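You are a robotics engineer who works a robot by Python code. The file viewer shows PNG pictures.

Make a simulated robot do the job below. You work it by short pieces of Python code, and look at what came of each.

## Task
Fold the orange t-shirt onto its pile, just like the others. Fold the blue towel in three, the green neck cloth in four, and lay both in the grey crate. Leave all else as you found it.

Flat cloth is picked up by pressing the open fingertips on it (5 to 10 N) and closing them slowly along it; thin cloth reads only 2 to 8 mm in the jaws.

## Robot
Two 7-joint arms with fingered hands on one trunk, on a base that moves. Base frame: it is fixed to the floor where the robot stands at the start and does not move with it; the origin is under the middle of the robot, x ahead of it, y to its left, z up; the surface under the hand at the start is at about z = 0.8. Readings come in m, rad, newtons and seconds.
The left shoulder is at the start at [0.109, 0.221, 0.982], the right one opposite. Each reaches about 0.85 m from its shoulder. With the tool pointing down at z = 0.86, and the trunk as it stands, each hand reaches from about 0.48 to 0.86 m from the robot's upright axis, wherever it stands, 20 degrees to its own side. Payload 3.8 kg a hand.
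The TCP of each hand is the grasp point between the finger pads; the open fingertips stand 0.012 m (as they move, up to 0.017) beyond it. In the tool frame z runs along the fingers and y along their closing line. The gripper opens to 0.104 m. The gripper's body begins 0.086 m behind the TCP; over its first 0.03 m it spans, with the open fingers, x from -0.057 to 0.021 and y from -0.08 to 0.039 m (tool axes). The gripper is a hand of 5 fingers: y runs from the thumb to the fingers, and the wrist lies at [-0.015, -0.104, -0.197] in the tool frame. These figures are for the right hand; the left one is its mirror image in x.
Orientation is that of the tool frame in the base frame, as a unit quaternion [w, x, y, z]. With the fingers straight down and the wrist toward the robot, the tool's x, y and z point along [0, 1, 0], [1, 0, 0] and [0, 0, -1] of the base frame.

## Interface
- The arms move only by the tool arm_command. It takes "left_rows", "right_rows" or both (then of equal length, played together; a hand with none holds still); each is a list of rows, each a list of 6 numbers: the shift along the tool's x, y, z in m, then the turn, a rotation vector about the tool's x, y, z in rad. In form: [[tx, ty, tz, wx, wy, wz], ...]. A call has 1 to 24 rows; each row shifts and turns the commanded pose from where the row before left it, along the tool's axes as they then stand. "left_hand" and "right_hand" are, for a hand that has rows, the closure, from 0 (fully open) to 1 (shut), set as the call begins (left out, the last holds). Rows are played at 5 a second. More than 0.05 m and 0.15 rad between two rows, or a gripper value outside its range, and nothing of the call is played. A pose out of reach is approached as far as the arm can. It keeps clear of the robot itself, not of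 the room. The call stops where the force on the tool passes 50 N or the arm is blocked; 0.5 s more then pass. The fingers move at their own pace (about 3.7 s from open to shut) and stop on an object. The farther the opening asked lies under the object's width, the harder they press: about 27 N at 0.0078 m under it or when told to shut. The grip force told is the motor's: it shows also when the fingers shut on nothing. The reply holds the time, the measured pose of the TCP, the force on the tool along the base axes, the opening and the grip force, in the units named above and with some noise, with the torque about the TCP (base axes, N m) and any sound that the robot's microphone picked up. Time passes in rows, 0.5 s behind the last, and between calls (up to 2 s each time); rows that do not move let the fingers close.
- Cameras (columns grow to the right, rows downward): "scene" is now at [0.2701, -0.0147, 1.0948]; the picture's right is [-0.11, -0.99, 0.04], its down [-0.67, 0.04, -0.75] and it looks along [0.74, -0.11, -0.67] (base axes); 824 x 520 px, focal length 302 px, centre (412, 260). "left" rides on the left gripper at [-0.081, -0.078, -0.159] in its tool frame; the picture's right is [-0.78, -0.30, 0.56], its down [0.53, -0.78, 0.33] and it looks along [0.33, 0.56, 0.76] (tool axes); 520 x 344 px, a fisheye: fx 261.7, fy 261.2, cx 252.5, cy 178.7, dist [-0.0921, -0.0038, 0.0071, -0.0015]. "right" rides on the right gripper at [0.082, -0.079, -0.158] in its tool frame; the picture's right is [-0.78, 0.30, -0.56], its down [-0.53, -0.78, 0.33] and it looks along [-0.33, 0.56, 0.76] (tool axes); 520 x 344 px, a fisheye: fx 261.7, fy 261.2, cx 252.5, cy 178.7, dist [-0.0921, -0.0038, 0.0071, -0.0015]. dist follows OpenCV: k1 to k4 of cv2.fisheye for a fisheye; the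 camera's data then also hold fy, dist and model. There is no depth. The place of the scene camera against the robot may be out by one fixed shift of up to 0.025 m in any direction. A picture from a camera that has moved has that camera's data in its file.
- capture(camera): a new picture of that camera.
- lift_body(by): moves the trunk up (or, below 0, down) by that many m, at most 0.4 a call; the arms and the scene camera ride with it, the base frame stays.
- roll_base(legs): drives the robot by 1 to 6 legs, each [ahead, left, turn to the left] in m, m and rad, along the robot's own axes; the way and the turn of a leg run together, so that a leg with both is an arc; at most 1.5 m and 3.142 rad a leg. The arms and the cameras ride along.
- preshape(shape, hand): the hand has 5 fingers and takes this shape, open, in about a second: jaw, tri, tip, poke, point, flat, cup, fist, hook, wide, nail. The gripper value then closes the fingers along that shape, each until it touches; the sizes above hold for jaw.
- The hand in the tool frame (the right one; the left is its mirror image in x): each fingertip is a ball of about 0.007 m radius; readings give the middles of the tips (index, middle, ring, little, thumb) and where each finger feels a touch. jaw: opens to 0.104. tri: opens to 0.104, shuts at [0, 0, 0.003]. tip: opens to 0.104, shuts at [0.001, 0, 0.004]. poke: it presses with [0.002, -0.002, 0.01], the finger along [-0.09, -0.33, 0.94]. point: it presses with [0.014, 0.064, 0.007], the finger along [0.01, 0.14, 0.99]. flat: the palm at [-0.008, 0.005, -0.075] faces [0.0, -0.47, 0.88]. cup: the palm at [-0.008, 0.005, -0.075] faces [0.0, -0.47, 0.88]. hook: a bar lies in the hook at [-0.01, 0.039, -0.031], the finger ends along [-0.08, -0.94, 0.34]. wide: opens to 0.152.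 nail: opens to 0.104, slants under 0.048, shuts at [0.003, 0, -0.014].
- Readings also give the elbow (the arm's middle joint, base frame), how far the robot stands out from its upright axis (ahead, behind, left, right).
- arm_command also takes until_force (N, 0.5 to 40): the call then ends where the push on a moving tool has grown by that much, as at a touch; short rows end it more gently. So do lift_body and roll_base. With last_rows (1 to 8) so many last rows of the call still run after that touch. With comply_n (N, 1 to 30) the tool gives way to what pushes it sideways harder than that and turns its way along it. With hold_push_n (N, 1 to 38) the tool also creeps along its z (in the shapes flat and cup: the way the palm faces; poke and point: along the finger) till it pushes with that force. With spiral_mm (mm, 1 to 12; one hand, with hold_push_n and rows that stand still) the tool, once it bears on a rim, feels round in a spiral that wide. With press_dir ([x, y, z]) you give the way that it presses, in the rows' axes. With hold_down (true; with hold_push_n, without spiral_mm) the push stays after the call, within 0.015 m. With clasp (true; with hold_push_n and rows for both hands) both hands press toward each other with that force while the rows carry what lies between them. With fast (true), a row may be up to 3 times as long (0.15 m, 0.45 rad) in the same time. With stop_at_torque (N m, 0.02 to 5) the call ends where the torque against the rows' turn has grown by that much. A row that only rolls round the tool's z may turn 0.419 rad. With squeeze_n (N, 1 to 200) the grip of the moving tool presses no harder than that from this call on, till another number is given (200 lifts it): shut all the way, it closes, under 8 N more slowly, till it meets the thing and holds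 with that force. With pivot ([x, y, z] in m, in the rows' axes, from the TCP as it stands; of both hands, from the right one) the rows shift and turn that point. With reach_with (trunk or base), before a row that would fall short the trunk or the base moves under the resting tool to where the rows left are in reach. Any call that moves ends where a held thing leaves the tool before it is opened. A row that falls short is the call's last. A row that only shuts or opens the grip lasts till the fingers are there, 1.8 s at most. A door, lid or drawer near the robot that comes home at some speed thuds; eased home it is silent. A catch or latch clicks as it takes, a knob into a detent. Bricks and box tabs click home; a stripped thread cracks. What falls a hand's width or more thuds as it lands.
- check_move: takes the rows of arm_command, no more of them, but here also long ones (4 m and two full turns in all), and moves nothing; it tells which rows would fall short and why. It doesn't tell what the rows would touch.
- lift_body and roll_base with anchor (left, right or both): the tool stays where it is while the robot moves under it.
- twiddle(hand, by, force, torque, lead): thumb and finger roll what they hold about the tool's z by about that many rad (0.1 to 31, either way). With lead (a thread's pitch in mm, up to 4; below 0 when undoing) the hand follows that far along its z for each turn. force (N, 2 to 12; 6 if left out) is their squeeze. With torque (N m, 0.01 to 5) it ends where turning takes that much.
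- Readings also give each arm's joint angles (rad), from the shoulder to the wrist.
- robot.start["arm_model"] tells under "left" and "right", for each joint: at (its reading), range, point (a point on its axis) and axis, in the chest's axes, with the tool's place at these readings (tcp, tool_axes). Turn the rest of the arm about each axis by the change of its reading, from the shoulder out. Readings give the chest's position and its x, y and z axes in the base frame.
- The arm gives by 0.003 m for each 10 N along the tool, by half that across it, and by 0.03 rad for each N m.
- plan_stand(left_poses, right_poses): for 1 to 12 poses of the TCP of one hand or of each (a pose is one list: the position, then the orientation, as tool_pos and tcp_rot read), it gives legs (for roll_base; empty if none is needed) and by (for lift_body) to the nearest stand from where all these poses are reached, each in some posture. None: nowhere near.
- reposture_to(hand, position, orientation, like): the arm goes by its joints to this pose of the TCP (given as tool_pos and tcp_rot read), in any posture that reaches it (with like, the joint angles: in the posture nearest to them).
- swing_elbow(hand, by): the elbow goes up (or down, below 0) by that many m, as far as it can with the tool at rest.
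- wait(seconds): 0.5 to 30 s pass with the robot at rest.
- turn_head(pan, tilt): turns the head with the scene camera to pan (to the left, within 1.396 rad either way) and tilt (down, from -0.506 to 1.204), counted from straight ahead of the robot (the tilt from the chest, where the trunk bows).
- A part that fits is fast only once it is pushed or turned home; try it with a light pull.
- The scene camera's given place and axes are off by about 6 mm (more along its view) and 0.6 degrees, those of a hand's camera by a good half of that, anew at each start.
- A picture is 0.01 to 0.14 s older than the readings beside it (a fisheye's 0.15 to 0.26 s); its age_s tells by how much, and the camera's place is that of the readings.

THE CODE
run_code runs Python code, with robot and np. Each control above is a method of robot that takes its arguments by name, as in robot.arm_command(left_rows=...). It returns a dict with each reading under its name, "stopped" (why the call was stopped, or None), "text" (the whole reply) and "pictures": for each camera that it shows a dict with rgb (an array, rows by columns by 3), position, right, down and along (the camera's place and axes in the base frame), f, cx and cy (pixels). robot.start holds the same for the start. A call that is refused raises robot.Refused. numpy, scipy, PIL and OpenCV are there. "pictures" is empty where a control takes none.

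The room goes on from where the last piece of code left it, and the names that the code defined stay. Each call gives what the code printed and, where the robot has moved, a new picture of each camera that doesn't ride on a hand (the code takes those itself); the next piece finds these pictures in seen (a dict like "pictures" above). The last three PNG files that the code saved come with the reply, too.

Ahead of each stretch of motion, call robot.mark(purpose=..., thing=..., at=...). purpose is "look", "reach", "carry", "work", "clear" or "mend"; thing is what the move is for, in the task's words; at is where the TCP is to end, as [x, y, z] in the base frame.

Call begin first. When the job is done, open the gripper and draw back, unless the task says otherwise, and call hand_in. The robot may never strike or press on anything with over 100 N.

Request:
begin()

```text
The code runs in /workdir/runs/start0.
clock: 0.0
left_tool_pos: [0.575, 0.101, 1.0069]
left_tcp_rot: [-0.004, 0.706, 0.708, 0.0]
left_wrist_force: [0.0, 0.0, 0.0]
left_ft_torque: [0.0, 0.0, 0.0]
left_finger_gap: 0.1037
left_grasp_force: 0.1
left_shape: jaw
left_fingertips: [[-0.0057, 0.0584, 0.0032], [0.0113, 0.0596, 0.0044], [0.0277, 0.0598, -0.0001], [0.0437, 0.0566, -0.0195], [0.0001, -0.0595, 0.0017]]
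left_joint angles: [2.232, 0.677, -1.272, 1.775, 1.326, -1.705, 1.04]
left_elbow: [0.3411, 0.382, 1.0639]
right_tool_pos: [0.5031, -0.3491, 0.9361]
right_tcp_rot: [-0.001, 0.705, 0.709, 0.001]
right_wrist_force: [0.0, 0.0, 0.0]
right_ft_torque: [0.0, 0.0, 0.0]
right_finger_gap: 0.1037
right_grasp_force: 0.0
right_shape: jaw
right_fingertips: [[0.0054, 0.0577, 0.0031], [-0.011, 0.0593, 0.0038], [-0.029, 0.0587, -0.0002], [-0.0429, 0.057, -0.0196], [0.0, -0.059, 0.0018]]
right_joint angles: [0.948, 1.452, -0.054, 2.117, 1.415, -1.536, 0.545]
right_elbow: [0.1541, -0.5109, 0.9681]
trunk travel left (down, up): [-0.085, 0.371]
robot x, y, heading: [-0.0027, 0.0012, -0.0]
stands out: [0.65, 0.32, 0.46, 0.58]
chest position: [0.0719, -0.0, 0.9959]
chest axes: [[0.9364, 0.0001, -0.351], [0.0, 1.0, 0.0001], [0.351, 0.0, 0.9364]]
head pan, tilt: [-0.12, 0.372]
at 0 s; pictures: scene
```

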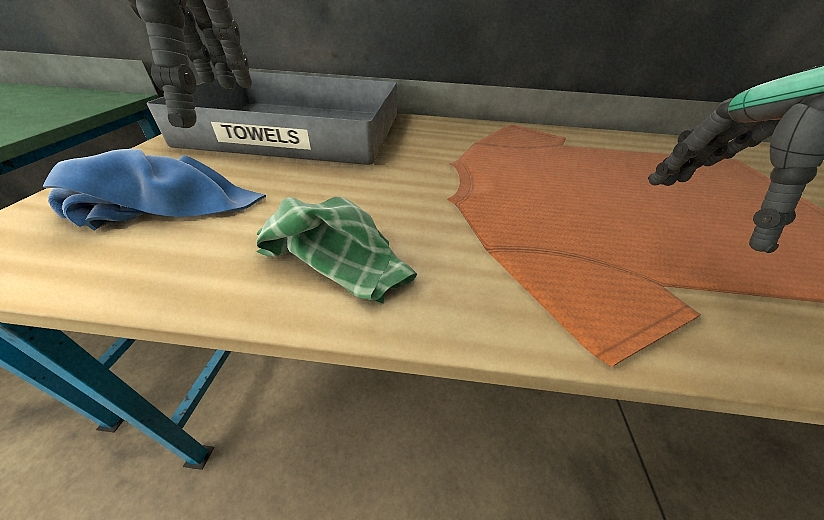

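```python
import numpy as np, cv2
from PIL import Image
s=robot.start
for k,v in s.items():
    if k not in('pictures','text'): print(k,v)
print({k:(v if k!='rgb' else v.shape) for k,v in s['pictures']['scene'].items()})
for c in ['left','right']:
    r=robot.capture(camera=c)
    p=r['pictures'][c]
    print({k:(v if k!='rgb' else v.shape) for k,v in p.items()})
    Image.fromarray(p['rgb']).resize((1040,688),Image.LANCZOS).save(c+'0.png')
print([m for m in dir(robot) if not m.startswith('_')])
```

```text
stopped None
clock 0.0
left_tool_pos [0.575, 0.101, 1.0069]
left_tcp_rot [-0.004, 0.706, 0.708, 0.0]
left_wrist_force [0.0, 0.0, 0.0]
left_ft_torque [0.0, 0.0, 0.0]
left_finger_gap 0.1037
left_grasp_force 0.1
left_shape jaw
left_fingertips [[-0.0057, 0.0584, 0.0032], [0.0113, 0.0596, 0.0044], [0.0277, 0.0598, -0.0001], [0.0437, 0.0566, -0.0195], [0.0001, -0.0595, 0.0017]]
left_joint angles [2.232, 0.677, -1.272, 1.775, 1.326, -1.705, 1.04]
left_elbow [0.3411, 0.382, 1.0639]
right_tool_pos [0.5031, -0.3491, 0.9361]
right_tcp_rot [-0.001, 0.705, 0.709, 0.001]
right_wrist_force [0.0, 0.0, 0.0]
right_ft_torque [0.0, 0.0, 0.0]
right_finger_gap 0.1037
right_grasp_force 0.0
right_shape jaw
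right_fingertips [[0.0054, 0.0577, 0.0031], [-0.011, 0.0593, 0.0038], [-0.029, 0.0587, -0.0002], [-0.0429, 0.057, -0.0196], [0.0, -0.059, 0.0018]]
right_joint angles [0.948, 1.452, -0.054, 2.117, 1.415, -1.536, 0.545]
right_elbow [0.1541, -0.5109, 0.9681]
trunk travel left (down, up) [-0.085, 0.371]
robot x, y, heading [-0.0027, 0.0012, -0.0]
stands out [0.65, 0.32, 0.46, 0.58]
chest position [0.0719, -0.0, 0.9959]
chest axes [[0.9364, 0.0001, -0.351], [0.0, 1.0, 0.0001], [0.351, 0.0, 0.9364]]
head pan, tilt [-0.12, 0.372]
arm_model {'left': {'at': [2.23228, 0.67754, -1.27252, 1.77535, 1.32732, -1.70501, 1.04074], 'range': [[-1.15192, 2.96706], [-0.40143, 2.56563], [-2.56563, 2.56563], [0.03491, 2.51327], [-2.86234, 2.86234], [-2.00713, 2.00713], [-3.00197, 3.00197]], 'point': [[0.0396, 0.1521, 0.0001], [0.0396, 0.2212, 0.0001], [0.0934, 0.2761, 0.0421], [0.2277, 0.3822, 0.1577], [0.2642, 0.306, 0.2267], [0.3001, 0.1149, 0.336], [0.3464, 0.1152, 0.3063]], 'axis': [[0.0, -1.0, 0.0001], [-0.6146, 0.0001, 0.7888], [-0.6146, -0.6269, -0.4788], [0.7328, -0.229, -0.6408], [-0.1611, 0.8565, -0.4903], [-0.4649, -0.5041, -0.7278], [-0.8412, -0.0049, 0.5407]], 'slides': [False, False, False, False, False, False, False], 'tcp': [0.4664, 0.1011, 0.1871], 'tool_axes': [[-0.0032, 1.0, 0.0042], [0.9381, 0.0015, 0.3464], [0.3464, 0.005, -0.9381]]}, 'right': {'at': [0.94789, 1.45124, -0.05376, 2.11708, 1.41581, -1.53641, 0.54419], 'range': [[-1.15192, 2.96706], [-0.40143, 2.56563], [-2.56563, 2.56563], [0.03491, 2.51327], [-2.86234, 2.86234], [-2.00713, 2.00713], [-3.00197, 3.00197]], 'point': [[0.0396, -0.152, 0.0002], [0.0396, -0.221, 0.0002], [0.0481, -0.308, -0.0059], [0.0864, -0.5108, 0.003], [0.1493, -0.4811, 0.0869], [0.2573, -0.3648, 0.2436], [0.3037, -0.3645, 0.2141]], 'axis': [[0.0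, -1.0, 0.0001], [-0.5832, 0.0, -0.8124], [0.0968, -0.9929, -0.0695], [-0.774, -0.119, 0.6218], [0.4843, 0.5213, 0.7026], [0.2834, -0.8533, 0.4377], [0.8439, 0.005, -0.5365]], 'slides': [False, False, False, False, False, False, False], 'tcp': [0.4242, -0.3489, 0.0956], 'tool_axes': [[-0.0066, 1.0, -0.001], [0.9363, 0.0065, 0.3511], [0.3511, 0.0013, -0.9364]]}}
{'position': array([ 0.2701, -0.0147,  1.0948]), 'right': array([-0.1124, -0.9928,  0.0421]), 'down': array([-0.6653,  0.0437, -0.7453]), 'along': array([ 0.7381, -0.1118, -0.6654]), 'f': 301.5, 'cx': 412.0, 'cy': 260.0, 'age_s': 0.03, 'rgb': (520, 824, 3)}
{'position': array([0.4975, 0.0188, 1.1654]), 'right': array([-0.2986, -0.7737, -0.5588]), 'down': array([-0.7796,  0.5355, -0.3247]), 'along': array([ 0.5505,  0.3387, -0.7631]), 'f': 261.7, 'cx': 252.5, 'cy': 178.7, 'fy': 261.2, 'dist': array([-0.0921, -0.0038,  0.0071, -0.0015]), 'model': 'fisheye', 'age_s': 0.165, 'rgb': (344, 520, 3)}
{'position': array([ 0.4249, -0.2696,  1.0941]), 'right': array([ 0.3017, -0.775 ,  0.5554]), 'down': array([-0.7739, -0.5393, -0.3322]), 'along': array([ 0.5569, -0.3295, -0.7624]), 'f': 261.7, 'cx': 252.5, 'cy': 178.7, 'fy': 261.2, 'dist': array([-0.0921, -0.0038,  0.0071, -0.0015]), 'model': 'fisheye', 'age_s': 0.244, 'rgb': (344, 520, 3)}
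['Refused', 'start']
at 0 s; pictures: left0.png, right0.png
```

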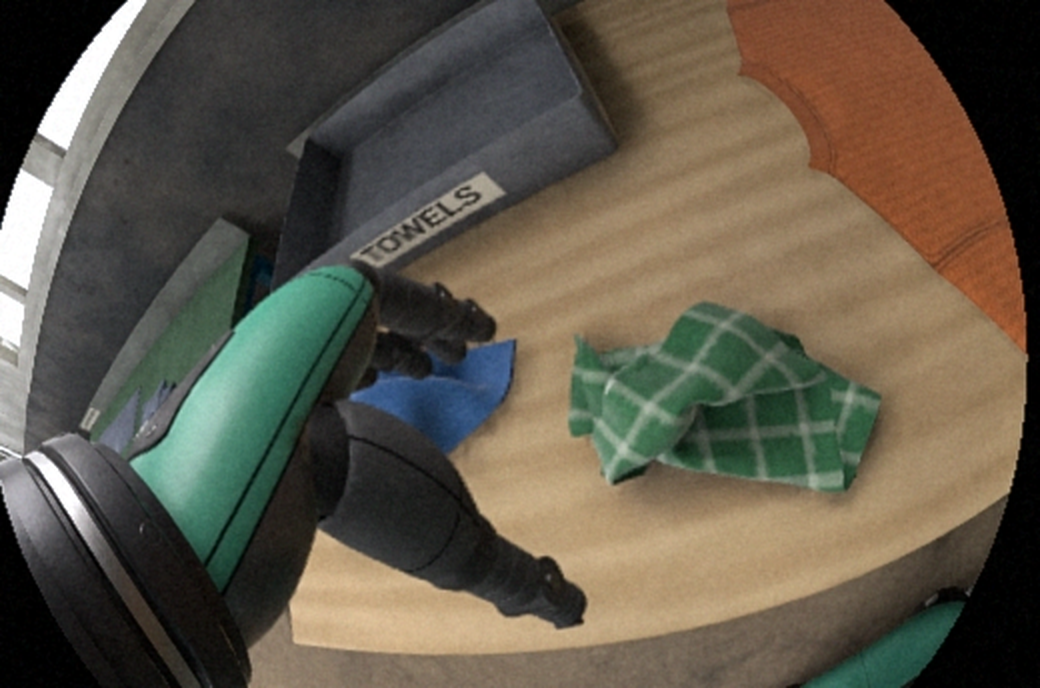

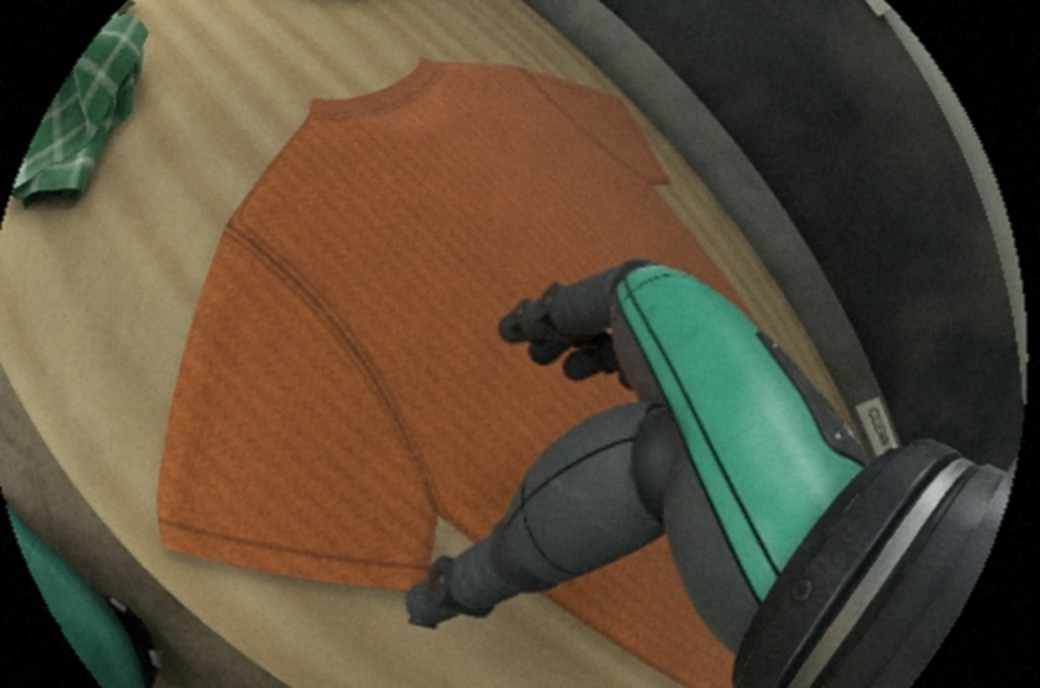

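```python
robot.mark(purpose="look", thing="pile of t-shirts", at=list(s['right_tool_pos']))
pics={'start':s['pictures']['scene']}
r=robot.turn_head(pan=-0.95, tilt=0.3)
print(r['text'])
```

```text
clock: 1.6
left_tool_pos: [0.575, 0.101, 1.0069]
left_tcp_rot: [-0.004, 0.706, 0.708, 0.0]
left_wrist_force: [0.0, 0.1, 0.0]
left_ft_torque: [-0.01, 0.0, 0.0]
left_finger_gap: 0.1037
left_grasp_force: 0.0
left_shape: jaw
left_fingertips: [[-0.0057, 0.0584, 0.0032], [0.0113, 0.0596, 0.0044], [0.0277, 0.0598, -0.0001], [0.0437, 0.0566, -0.0195], [0.0001, -0.0595, 0.0017]]
left_joint angles: [2.232, 0.677, -1.272, 1.775, 1.326, -1.705, 1.04]
left_elbow: [0.3411, 0.382, 1.0639]
right_tool_pos: [0.503, -0.3491, 0.9361]
right_tcp_rot: [-0.001, 0.705, 0.709, 0.001]
right_wrist_force: [0.0, 0.0, 0.0]
right_ft_torque: [0.01, 0.0, 0.0]
right_finger_gap: 0.1037
right_grasp_force: 0.1
right_shape: jaw
right_fingertips: [[0.0054, 0.0577, 0.0031], [-0.011, 0.0593, 0.0038], [-0.029, 0.0587, -0.0002], [-0.0429, 0.057, -0.0196], [0.0, -0.059, 0.0018]]
right_joint angles: [0.948, 1.452, -0.054, 2.117, 1.415, -1.536, 0.545]
right_elbow: [0.1541, -0.5109, 0.9681]
trunk travel left (down, up): [-0.085, 0.371]
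robot x, y, heading: [-0.0027, 0.0012, -0.0]
stands out: [0.65, 0.32, 0.46, 0.58]
chest position: [0.0719, -0.0, 0.9959]
chest axes: [[0.9364, 0.0001, -0.3509], [0.0, 1.0, 0.0001], [0.3509, 0.0, 0.9364]]
head pan, tilt: [-0.951, 0.302]
at 2 s; pictures: scene
```

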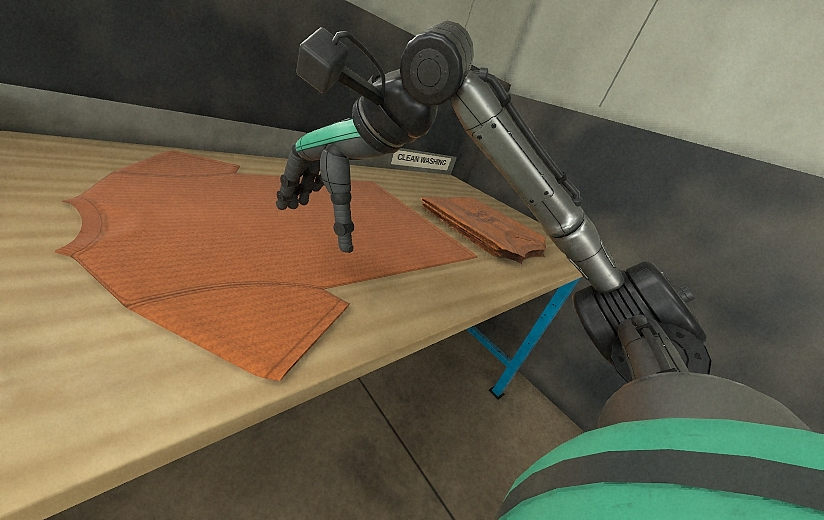

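```python
import numpy as np, cv2
from PIL import Image, ImageDraw
from scipy.spatial.transform import Rotation as Rot
def proj(p,P):
    P=np.asarray(P,float); d=P-np.array(p['position'])
    x=d@np.array(p['right']); y=d@np.array(p['down']); z=d@np.array(p['along'])
    if p.get('model')=='fisheye':
        rr=np.hypot(x,y); th=np.arctan2(rr,z); k=p['dist']
        td=th*(1+k[0]*th**2+k[1]*th**4+k[2]*th**6+k[3]*th**8)
        sc=td/np.maximum(rr,1e-9)
        u=p['cx']+p['f']*x*sc; v=p['cy']+p['fy']*y*sc
        bad=th>1.35
    else:
        u=p['cx']+p['f']*x/z; v=p['cy']+p['f']*y/z; bad=z<0.02
    return np.stack([np.where(bad,-1e4,u),np.where(bad,-1e4,v)],-1)
def ray(p,u,v):
    if p.get('model')=='fisheye':
        a=(u-p['cx'])/p['f']; b=(v-p['cy'])/p['fy']; td=np.hypot(a,b); k=p['dist']; th=td
        for _ in range(30):
            th=th-(th*(1+k[0]*th**2+k[1]*th**4+k[2]*th**6+k[3]*th**8)-td)/(1+3*k[0]*th**2+5*k[1]*th**4+7*k[2]*th**6+9*k[3]*th**8)
        x,y,z=np.sin(th)*a/max(td,1e-9),np.sin(th)*b/max(td,1e-9),np.cos(th)
    else:
        x,y,z=(u-p['cx'])/p['f'],(v-p['cy'])/p['f'],1
    d=x*np.array(p['right'])+y*np.array(p['down'])+z*np.array(p['along'])
    return d/np.linalg.norm(d)
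def hit(p,u,v,z=0.8):
    d=ray(p,u,v); o=np.array(p['position']); return o+d*(z-o[2])/d[2]
def tri(obs):
    A=np.zeros((3,3));b=np.zeros(3)
    for p,u,v in obs:
        d=ray(p,u,v);M=np.eye(3)-np.outer(d,d);A+=M;b+=M@np.array(p['position'])
    X=np.linalg.solve(A,b)
    return X,[np.round(proj(p,X)-[u,v],1) for p,u,v in obs]
def ortho(p,x0,x1,y0,y1,z=0.8,res=0.001,name=None,grid=0.1,pts=None,gain=1.0):
    # image up = +x, image right = -y
    W=int(round((y1-y0)/res));H=int(round((x1-x0)/res))
    ys=y1-(np.arange(W)+.5)*res; xs=x1-(np.arange(H)+.5)*res
    Y,X=np.meshgrid(ys,xs)
    uv=proj(p,np.stack([X,Y,np.full_like(X,z)],-1)).astype(np.float32)
    im=cv2.remap(p['rgb'],uv[...,0],uv[...,1],cv2.INTER_CUBIC)
    if gain!=1: im=np.clip(im.astype(float)*gain,0,255).astype(np.uint8)
    raw=im.copy()
    if grid:
        ov=im.copy()
        for x in np.arange(np.ceil(x0/grid-1e-6)*grid,x1+1e-6,grid):
            r_=int(round((x1-x)/res)); cv2.line(ov,(0,r_),(W,r_),(255,255,255),1)
        for y in np.arange(np.ceil(y0/grid-1e-6)*grid,y1+1e-6,grid):
            c_=int(round((y1-y)/res)); cv2.line(ov,(c_,0),(c_,H),(255,255,255),1)
        im=cv2.addWeighted(ov,0.3,im,0.7,0)
        for x in np.arange(np.ceil(x0/grid-1e-6)*grid,x1+1e-6,grid):
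            r_=int(round((x1-x)/res)); cv2.putText(im,'%.2f'%x,(2,r_-2),0,0.42,(255,255,0),1,cv2.LINE_AA)
        for y in np.arange(np.ceil(y0/grid-1e-6)*grid,y1+1e-6,grid):
            c_=int(round((y1-y)/res)); cv2.putText(im,'%.2f'%y,(c_+2,12),0,0.42,(0,255,255),1,cv2.LINE_AA)
    if pts is not None:
        for q in pts:
            cv2.circle(im,(int(round((y1-q[1])/res)),int(round((x1-q[0])/res))),4,(255,0,255),1,cv2.LINE_AA)
    if name: Image.fromarray(im).save(name)
    return raw
def crop(p,u0,v0,u1,v1,sc,name,gain=1.0):
    im=p['rgb'][v0:v1,u0:u1]
    im=np.clip(im.astype(float)*gain,0,255).astype(np.uint8)
    Image.fromarray(im).resize(((u1-u0)*sc,(v1-v0)*sc),Image.BICUBIC).save(name)
pics['r1']=seen['scene']
ortho(pics['start'],0.2,1.3,-0.7,0.9,res=0.0013,name='a.png')
ortho(pics['r1'],0.2,1.3,-1.5,0.1,res=0.0013,name='b.png')
crop(pics['r1'],380,140,580,280,6,'c.png')
```

```text
at 2 s; pictures: a.png, b.png, c.png
```

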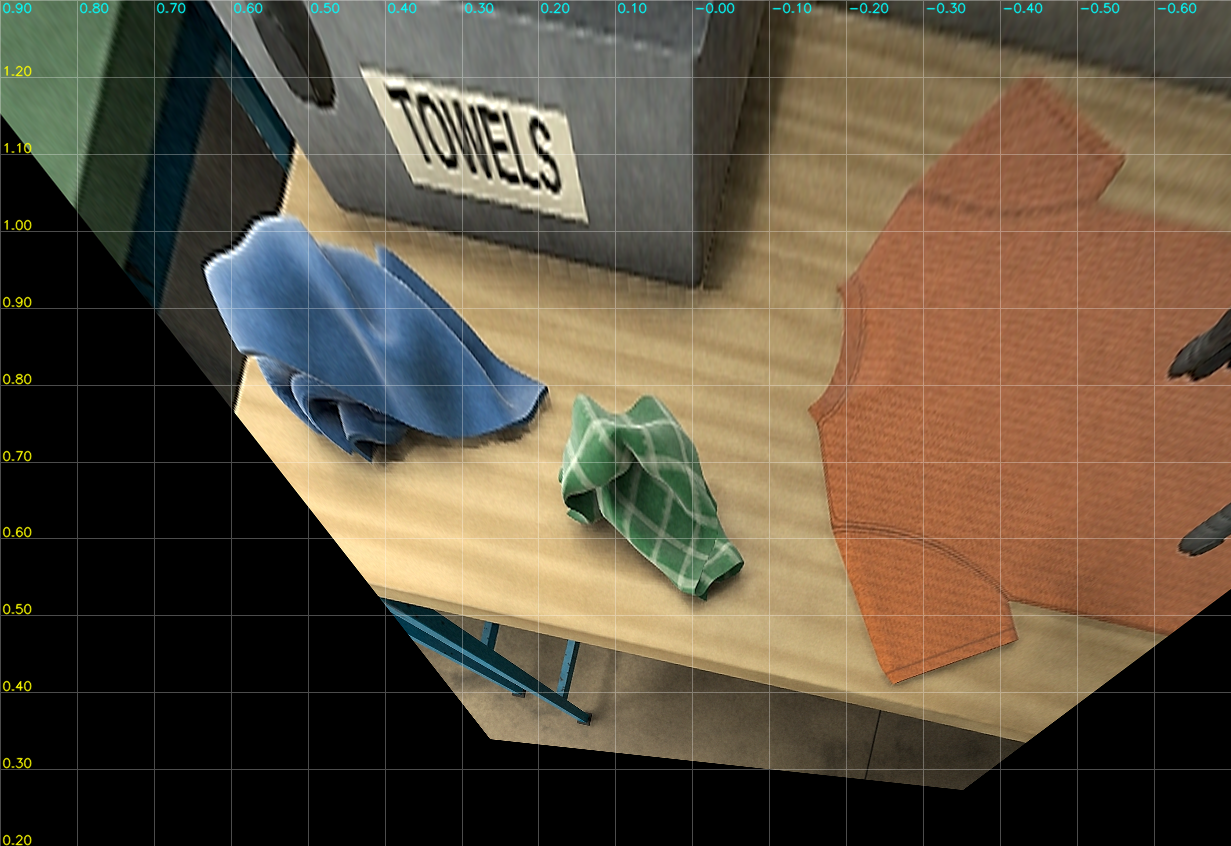

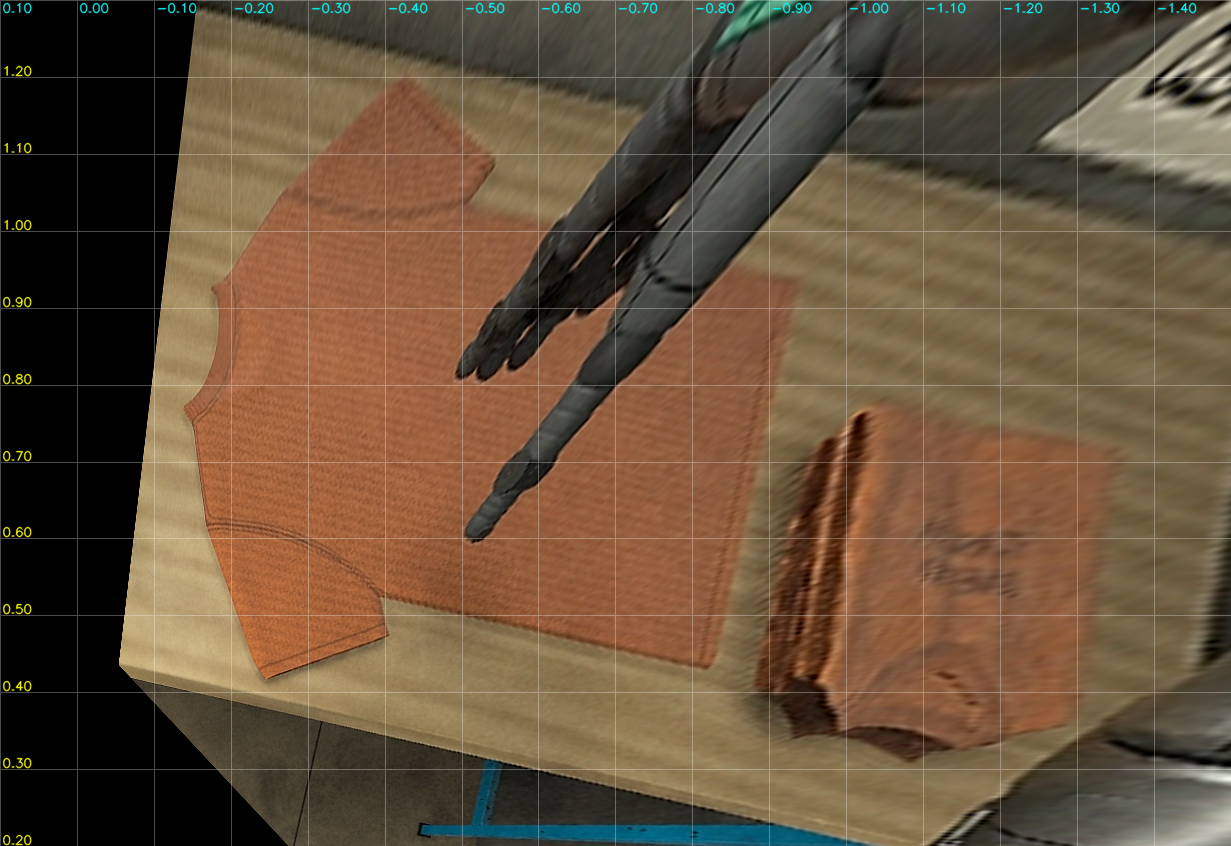

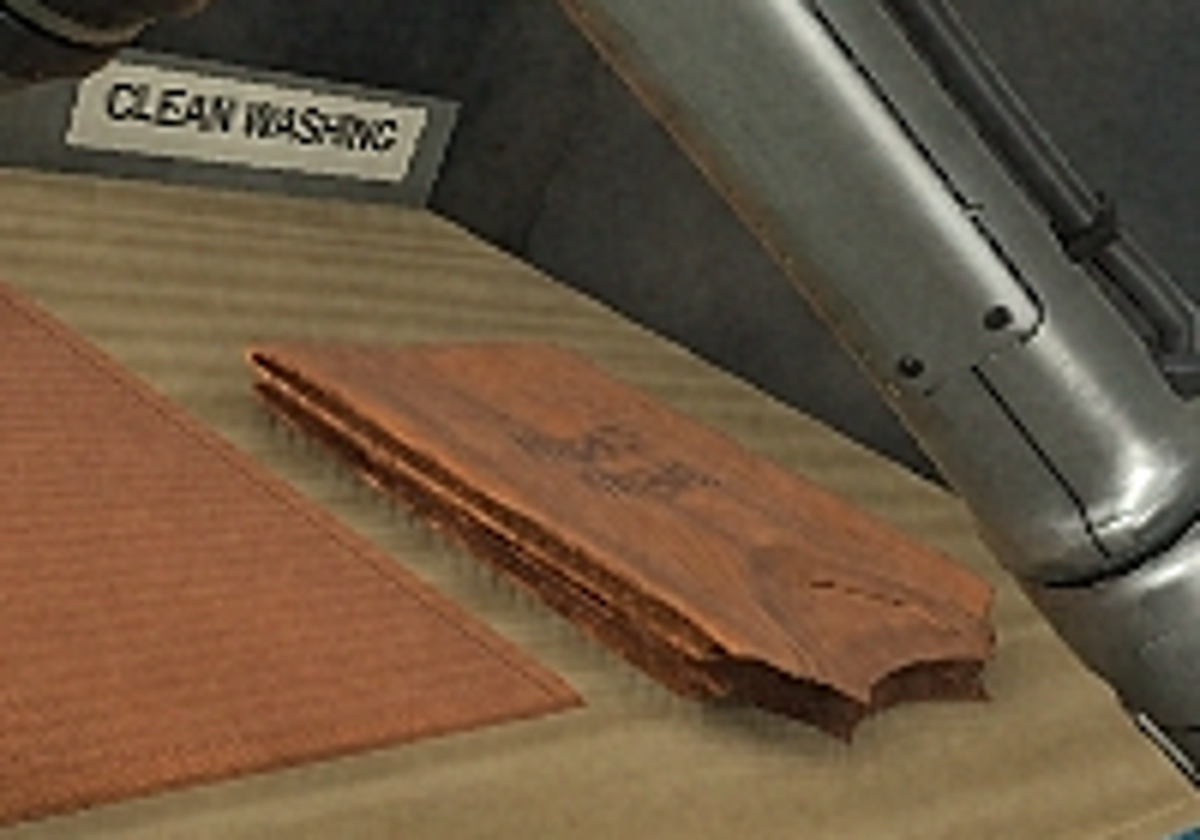

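```python
p0=pics['start'];p1=pics['r1']
print('feet',hit(p0,197,466,0),hit(p0,108,430,0),hit(p1,497,396,0))
crop(p0,0,280,420,520,3,'a.png',1.4)
crop(p1,0,240,620,520,2,'b.png',1.4)
# triangulate table height with hand cameras
L0=robot.capture(camera='left')['pictures']['left'];R0=robot.capture(camera='right')['pictures']['right']
for nm,o in {'sleeve tip':[(p0,613,366),(p1,280,380),(R0,165/2,548/2)],'collar near':[(p0,447,199),(p1,55,251),(R0,313/2,99/2),(L0,808/2,166/2)],'collar far':[(p0,451,164),(p1,63,201),(R0,421/2,59/2),(L0,738/2,72/2)],'armpit':[(p0,665,286),(p1,323,288),(R0,439/2,515/2)]}.items():
    print(nm,tri(o))
q=[0,0.7071,0.7071,0]
for x in [0.7,0.8,0.9,1.0,1.1]:
    print(x,robot.plan_stand(left_poses=[[x,0.22,0.81]+q],right_poses=[[x,-0.22,0.81]+q]))
```

```text
feet [0.60062267 0.55423962 0.        ] [0.73235077 0.87220814 0.        ] [ 0.19227647 -1.31262014  0.        ]
sleeve tip (array([ 0.40712801, -0.24876443,  0.81200801]), [array([-5. , -1.5]), array([ 7.4, -2.1]), array([-2.6, -2.3])])
collar near (array([ 0.73742369, -0.14479993,  0.81475752]), [array([0.8, 1.4]), array([10. ,  1.5]), array([-1.4, -4.2]), array([-1.7, -0.1])])
collar far (array([ 0.88085425, -0.18060125,  0.81539464]), [array([-0.2,  1.5]), array([9.5, 2.1]), array([-0.9, -3.9]), array([-1.1, -0.2])])
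armpit (array([ 0.50333062, -0.38073565,  0.82252081]), [array([-3.9, -1.7]), array([ 4.6, -0.7]), array([-2.7, -1.2])])
0.7 {'stopped': None, 'text': 'legs: []\nby: 0.0', 'legs': [], 'by': 0.0, 'pictures': {}}
0.8 {'stopped': None, 'text': 'legs: [[0.15, 0.0, 0.0]]\nby: 0.0', 'legs': [[0.15, 0.0, 0.0]], 'by': 0.0, 'pictures': {}}
0.9 {'stopped': None, 'text': 'legs: [[0.225, 0.0, 0.0]]\nby: 0.0', 'legs': [[0.225, 0.0, 0.0]], 'by': 0.0, 'pictures': {}}
1.0 {'stopped': None, 'text': 'legs: [[0.3, 0.15, 0.0]]\nby: 0.0', 'legs': [[0.3, 0.15, 0.0]], 'by': 0.0, 'pictures': {}}
1.1 {'stopped': None, 'text': 'legs: None\nby: None', 'legs': None, 'by': None, 'pictures': {}}
at 2 s; pictures: scene, a.png, b.png
```

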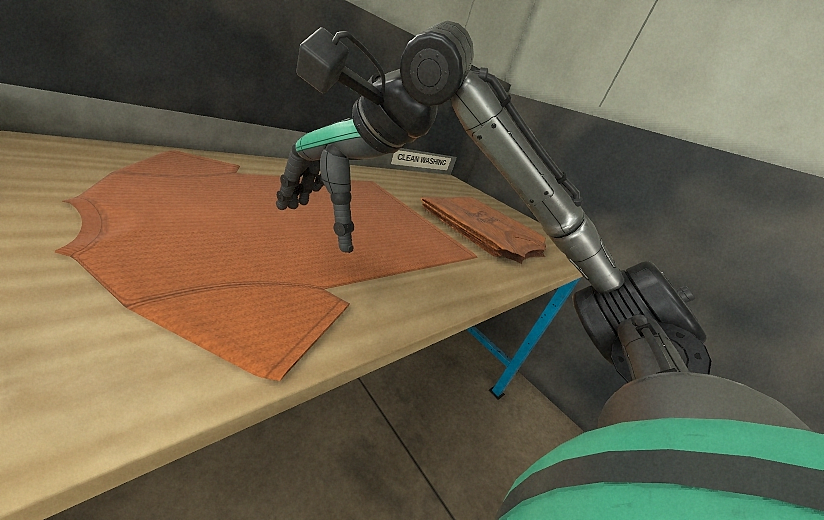

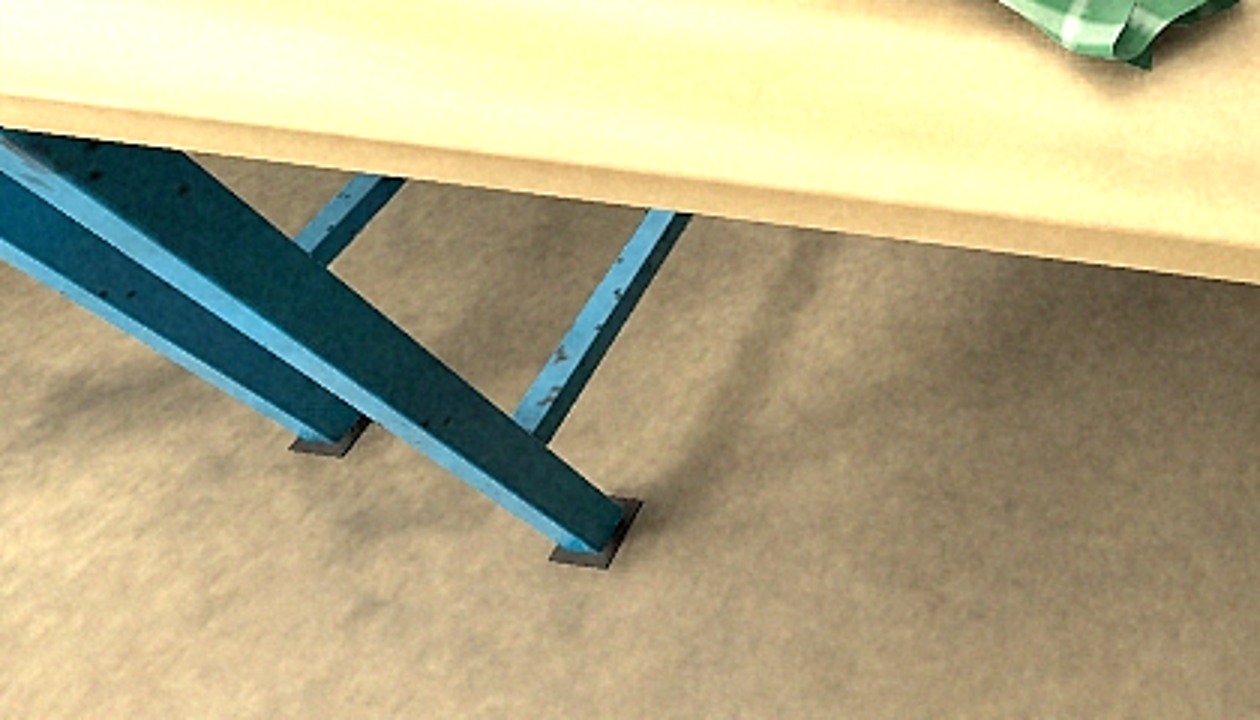

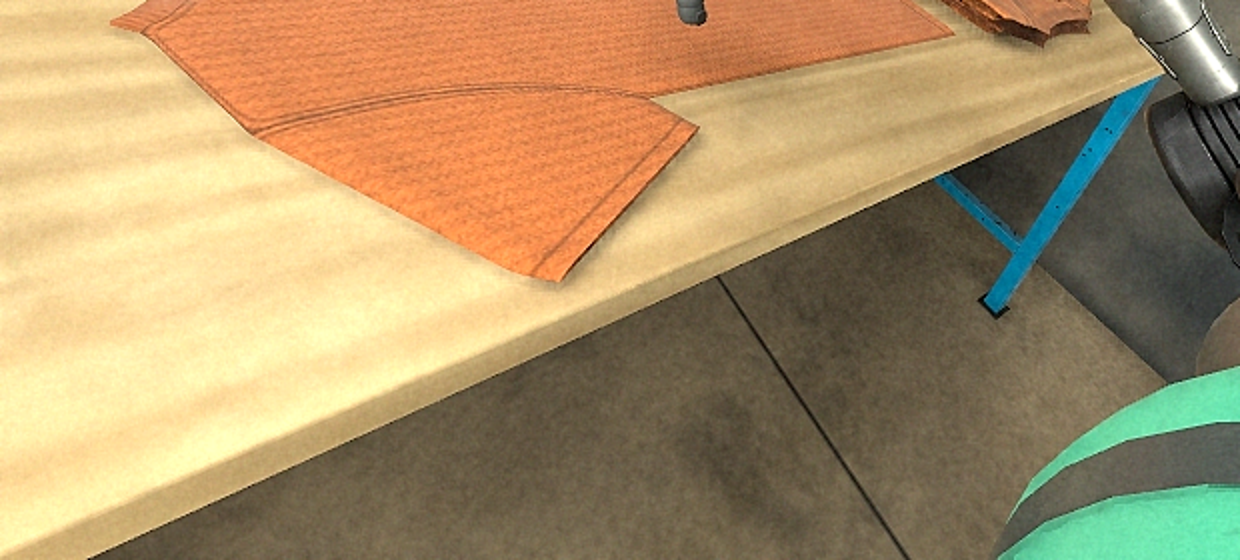

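```python
def qR(q): return Rot.from_quat([q[1],q[2],q[3],q[0]])
def tips(r,h):
    return np.array(r[h+'_tool_pos'])+qR(r[h+'_tcp_rot']).apply(np.array(r[h+'_fingertips']))
def cropm(p,u0,v0,u1,v1,sc,name,pts=(),gain=1.0,step=10):
    im=np.clip(p['rgb'][v0:v1,u0:u1].astype(float)*gain,0,255).astype(np.uint8)
    im=cv2.resize(im,None,fx=sc,fy=sc,interpolation=cv2.INTER_CUBIC)
    for u in range((u0//step+1)*step,u1,step):
        c=int((u-u0+.5)*sc); cv2.line(im,(c,0),(c,6),(0,255,255),1); 
        if u%(2*step)==0: cv2.putText(im,str(u),(c-12,18),0,0.4,(0,255,255),1,cv2.LINE_AA)
    for v in range((v0//step+1)*step,v1,step):
        c=int((v-v0+.5)*sc); cv2.line(im,(0,c),(6,c),(0,255,255),1); 
        if v%(2*step)==0: cv2.putText(im,str(v),(8,c+4),0,0.4,(0,255,255),1,cv2.LINE_AA)
    for q in pts:
        uv=proj(p,q); cv2.circle(im,(int((uv[0]-u0+.5)*sc),int((uv[1]-v0+.5)*sc)),4,(255,0,255),1,cv2.LINE_AA)
    if name: Image.fromarray(im).save(name)
    return im
TL=tips(s,'left');TR=tips(s,'right')
a=cropm(p0,130,20,290,150,4,None,TL,1.5);b=cropm(p0,640,140,800,270,4,None,TR,1.5);c=cropm(p1,240,140,400,270,4,None,TR,1.5)
d=cropm(R0,180,130,340,344,4,None,TR,1.5)[-520:]
Image.fromarray(np.vstack([np.hstack([a,b]),np.hstack([c,d])])).save('a.png')
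print(proj(p0,TL),proj(p0,TR),proj(p1,TR),proj(R0,TR))
print({k:v for k,v in p1.items() if k!='rgb'})
```

```text
[[265.31395258  99.37287874]
 [248.90600418  99.98260922]
 [230.85656689  94.80747787]
 [205.42127881  73.19677404]
 [218.39115121 138.5504853 ]] [[652.91905491 186.78205371]
 [663.88869018 186.4351401 ]
 [679.67254634 183.400828  ]
 [702.11065246 168.59314674]
 [750.3834654  248.09097006]] [[291.39713226 210.29555909]
 [300.88498407 208.95695623]
 [312.04921926 205.28541136]
 [322.40392268 192.67979652]
 [352.23958288 249.29257156]] [[262.60857655 164.86959   ]
 [276.80518687 174.11861159]
 [294.17668531 183.97196899]
 [319.68481598 186.83365572]
 [221.16017375 298.95278225]]
{'position': array([ 0.2269, -0.1   ,  1.1203]), 'right': array([-0.7621, -0.581 ,  0.2856]), 'down': array([-0.4968,  0.2419, -0.8335]), 'along': array([ 0.4152, -0.7771, -0.473 ]), 'f': 301.5, 'cx': 412.0, 'cy': 260.0, 'age_s': 0.021}
at 2 s; pictures: a.png
```

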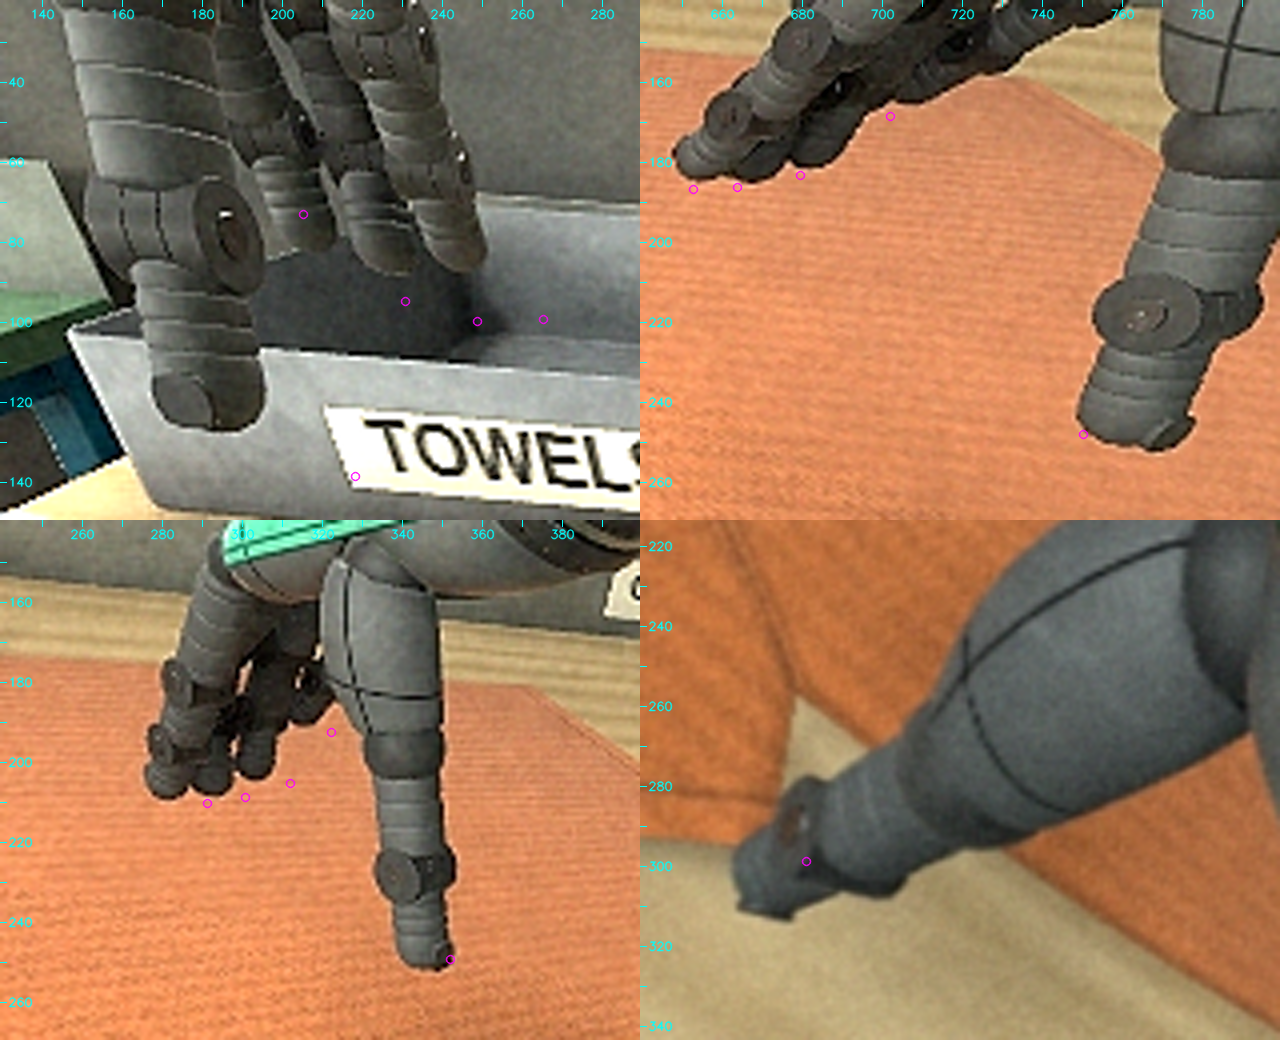

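```python
from scipy.optimize import least_squares
a=cropm(p0,430,110,730,380,3,None,(),1.0); Image.fromarray(a).save('a.png')
b=cropm(p1,30,140,490,390,3,None,(),1.0); Image.fromarray(b).save('b.png')
c=cropm(R0,60,10,360,320,3,None,(),1.3);d=cropm(L0,260,0,520,310,3,None,(),1.3); Image.fromarray(np.hstack([c,d])).save('c.png')
```

```text
at 2 s; pictures: a.png, b.png, c.png
```

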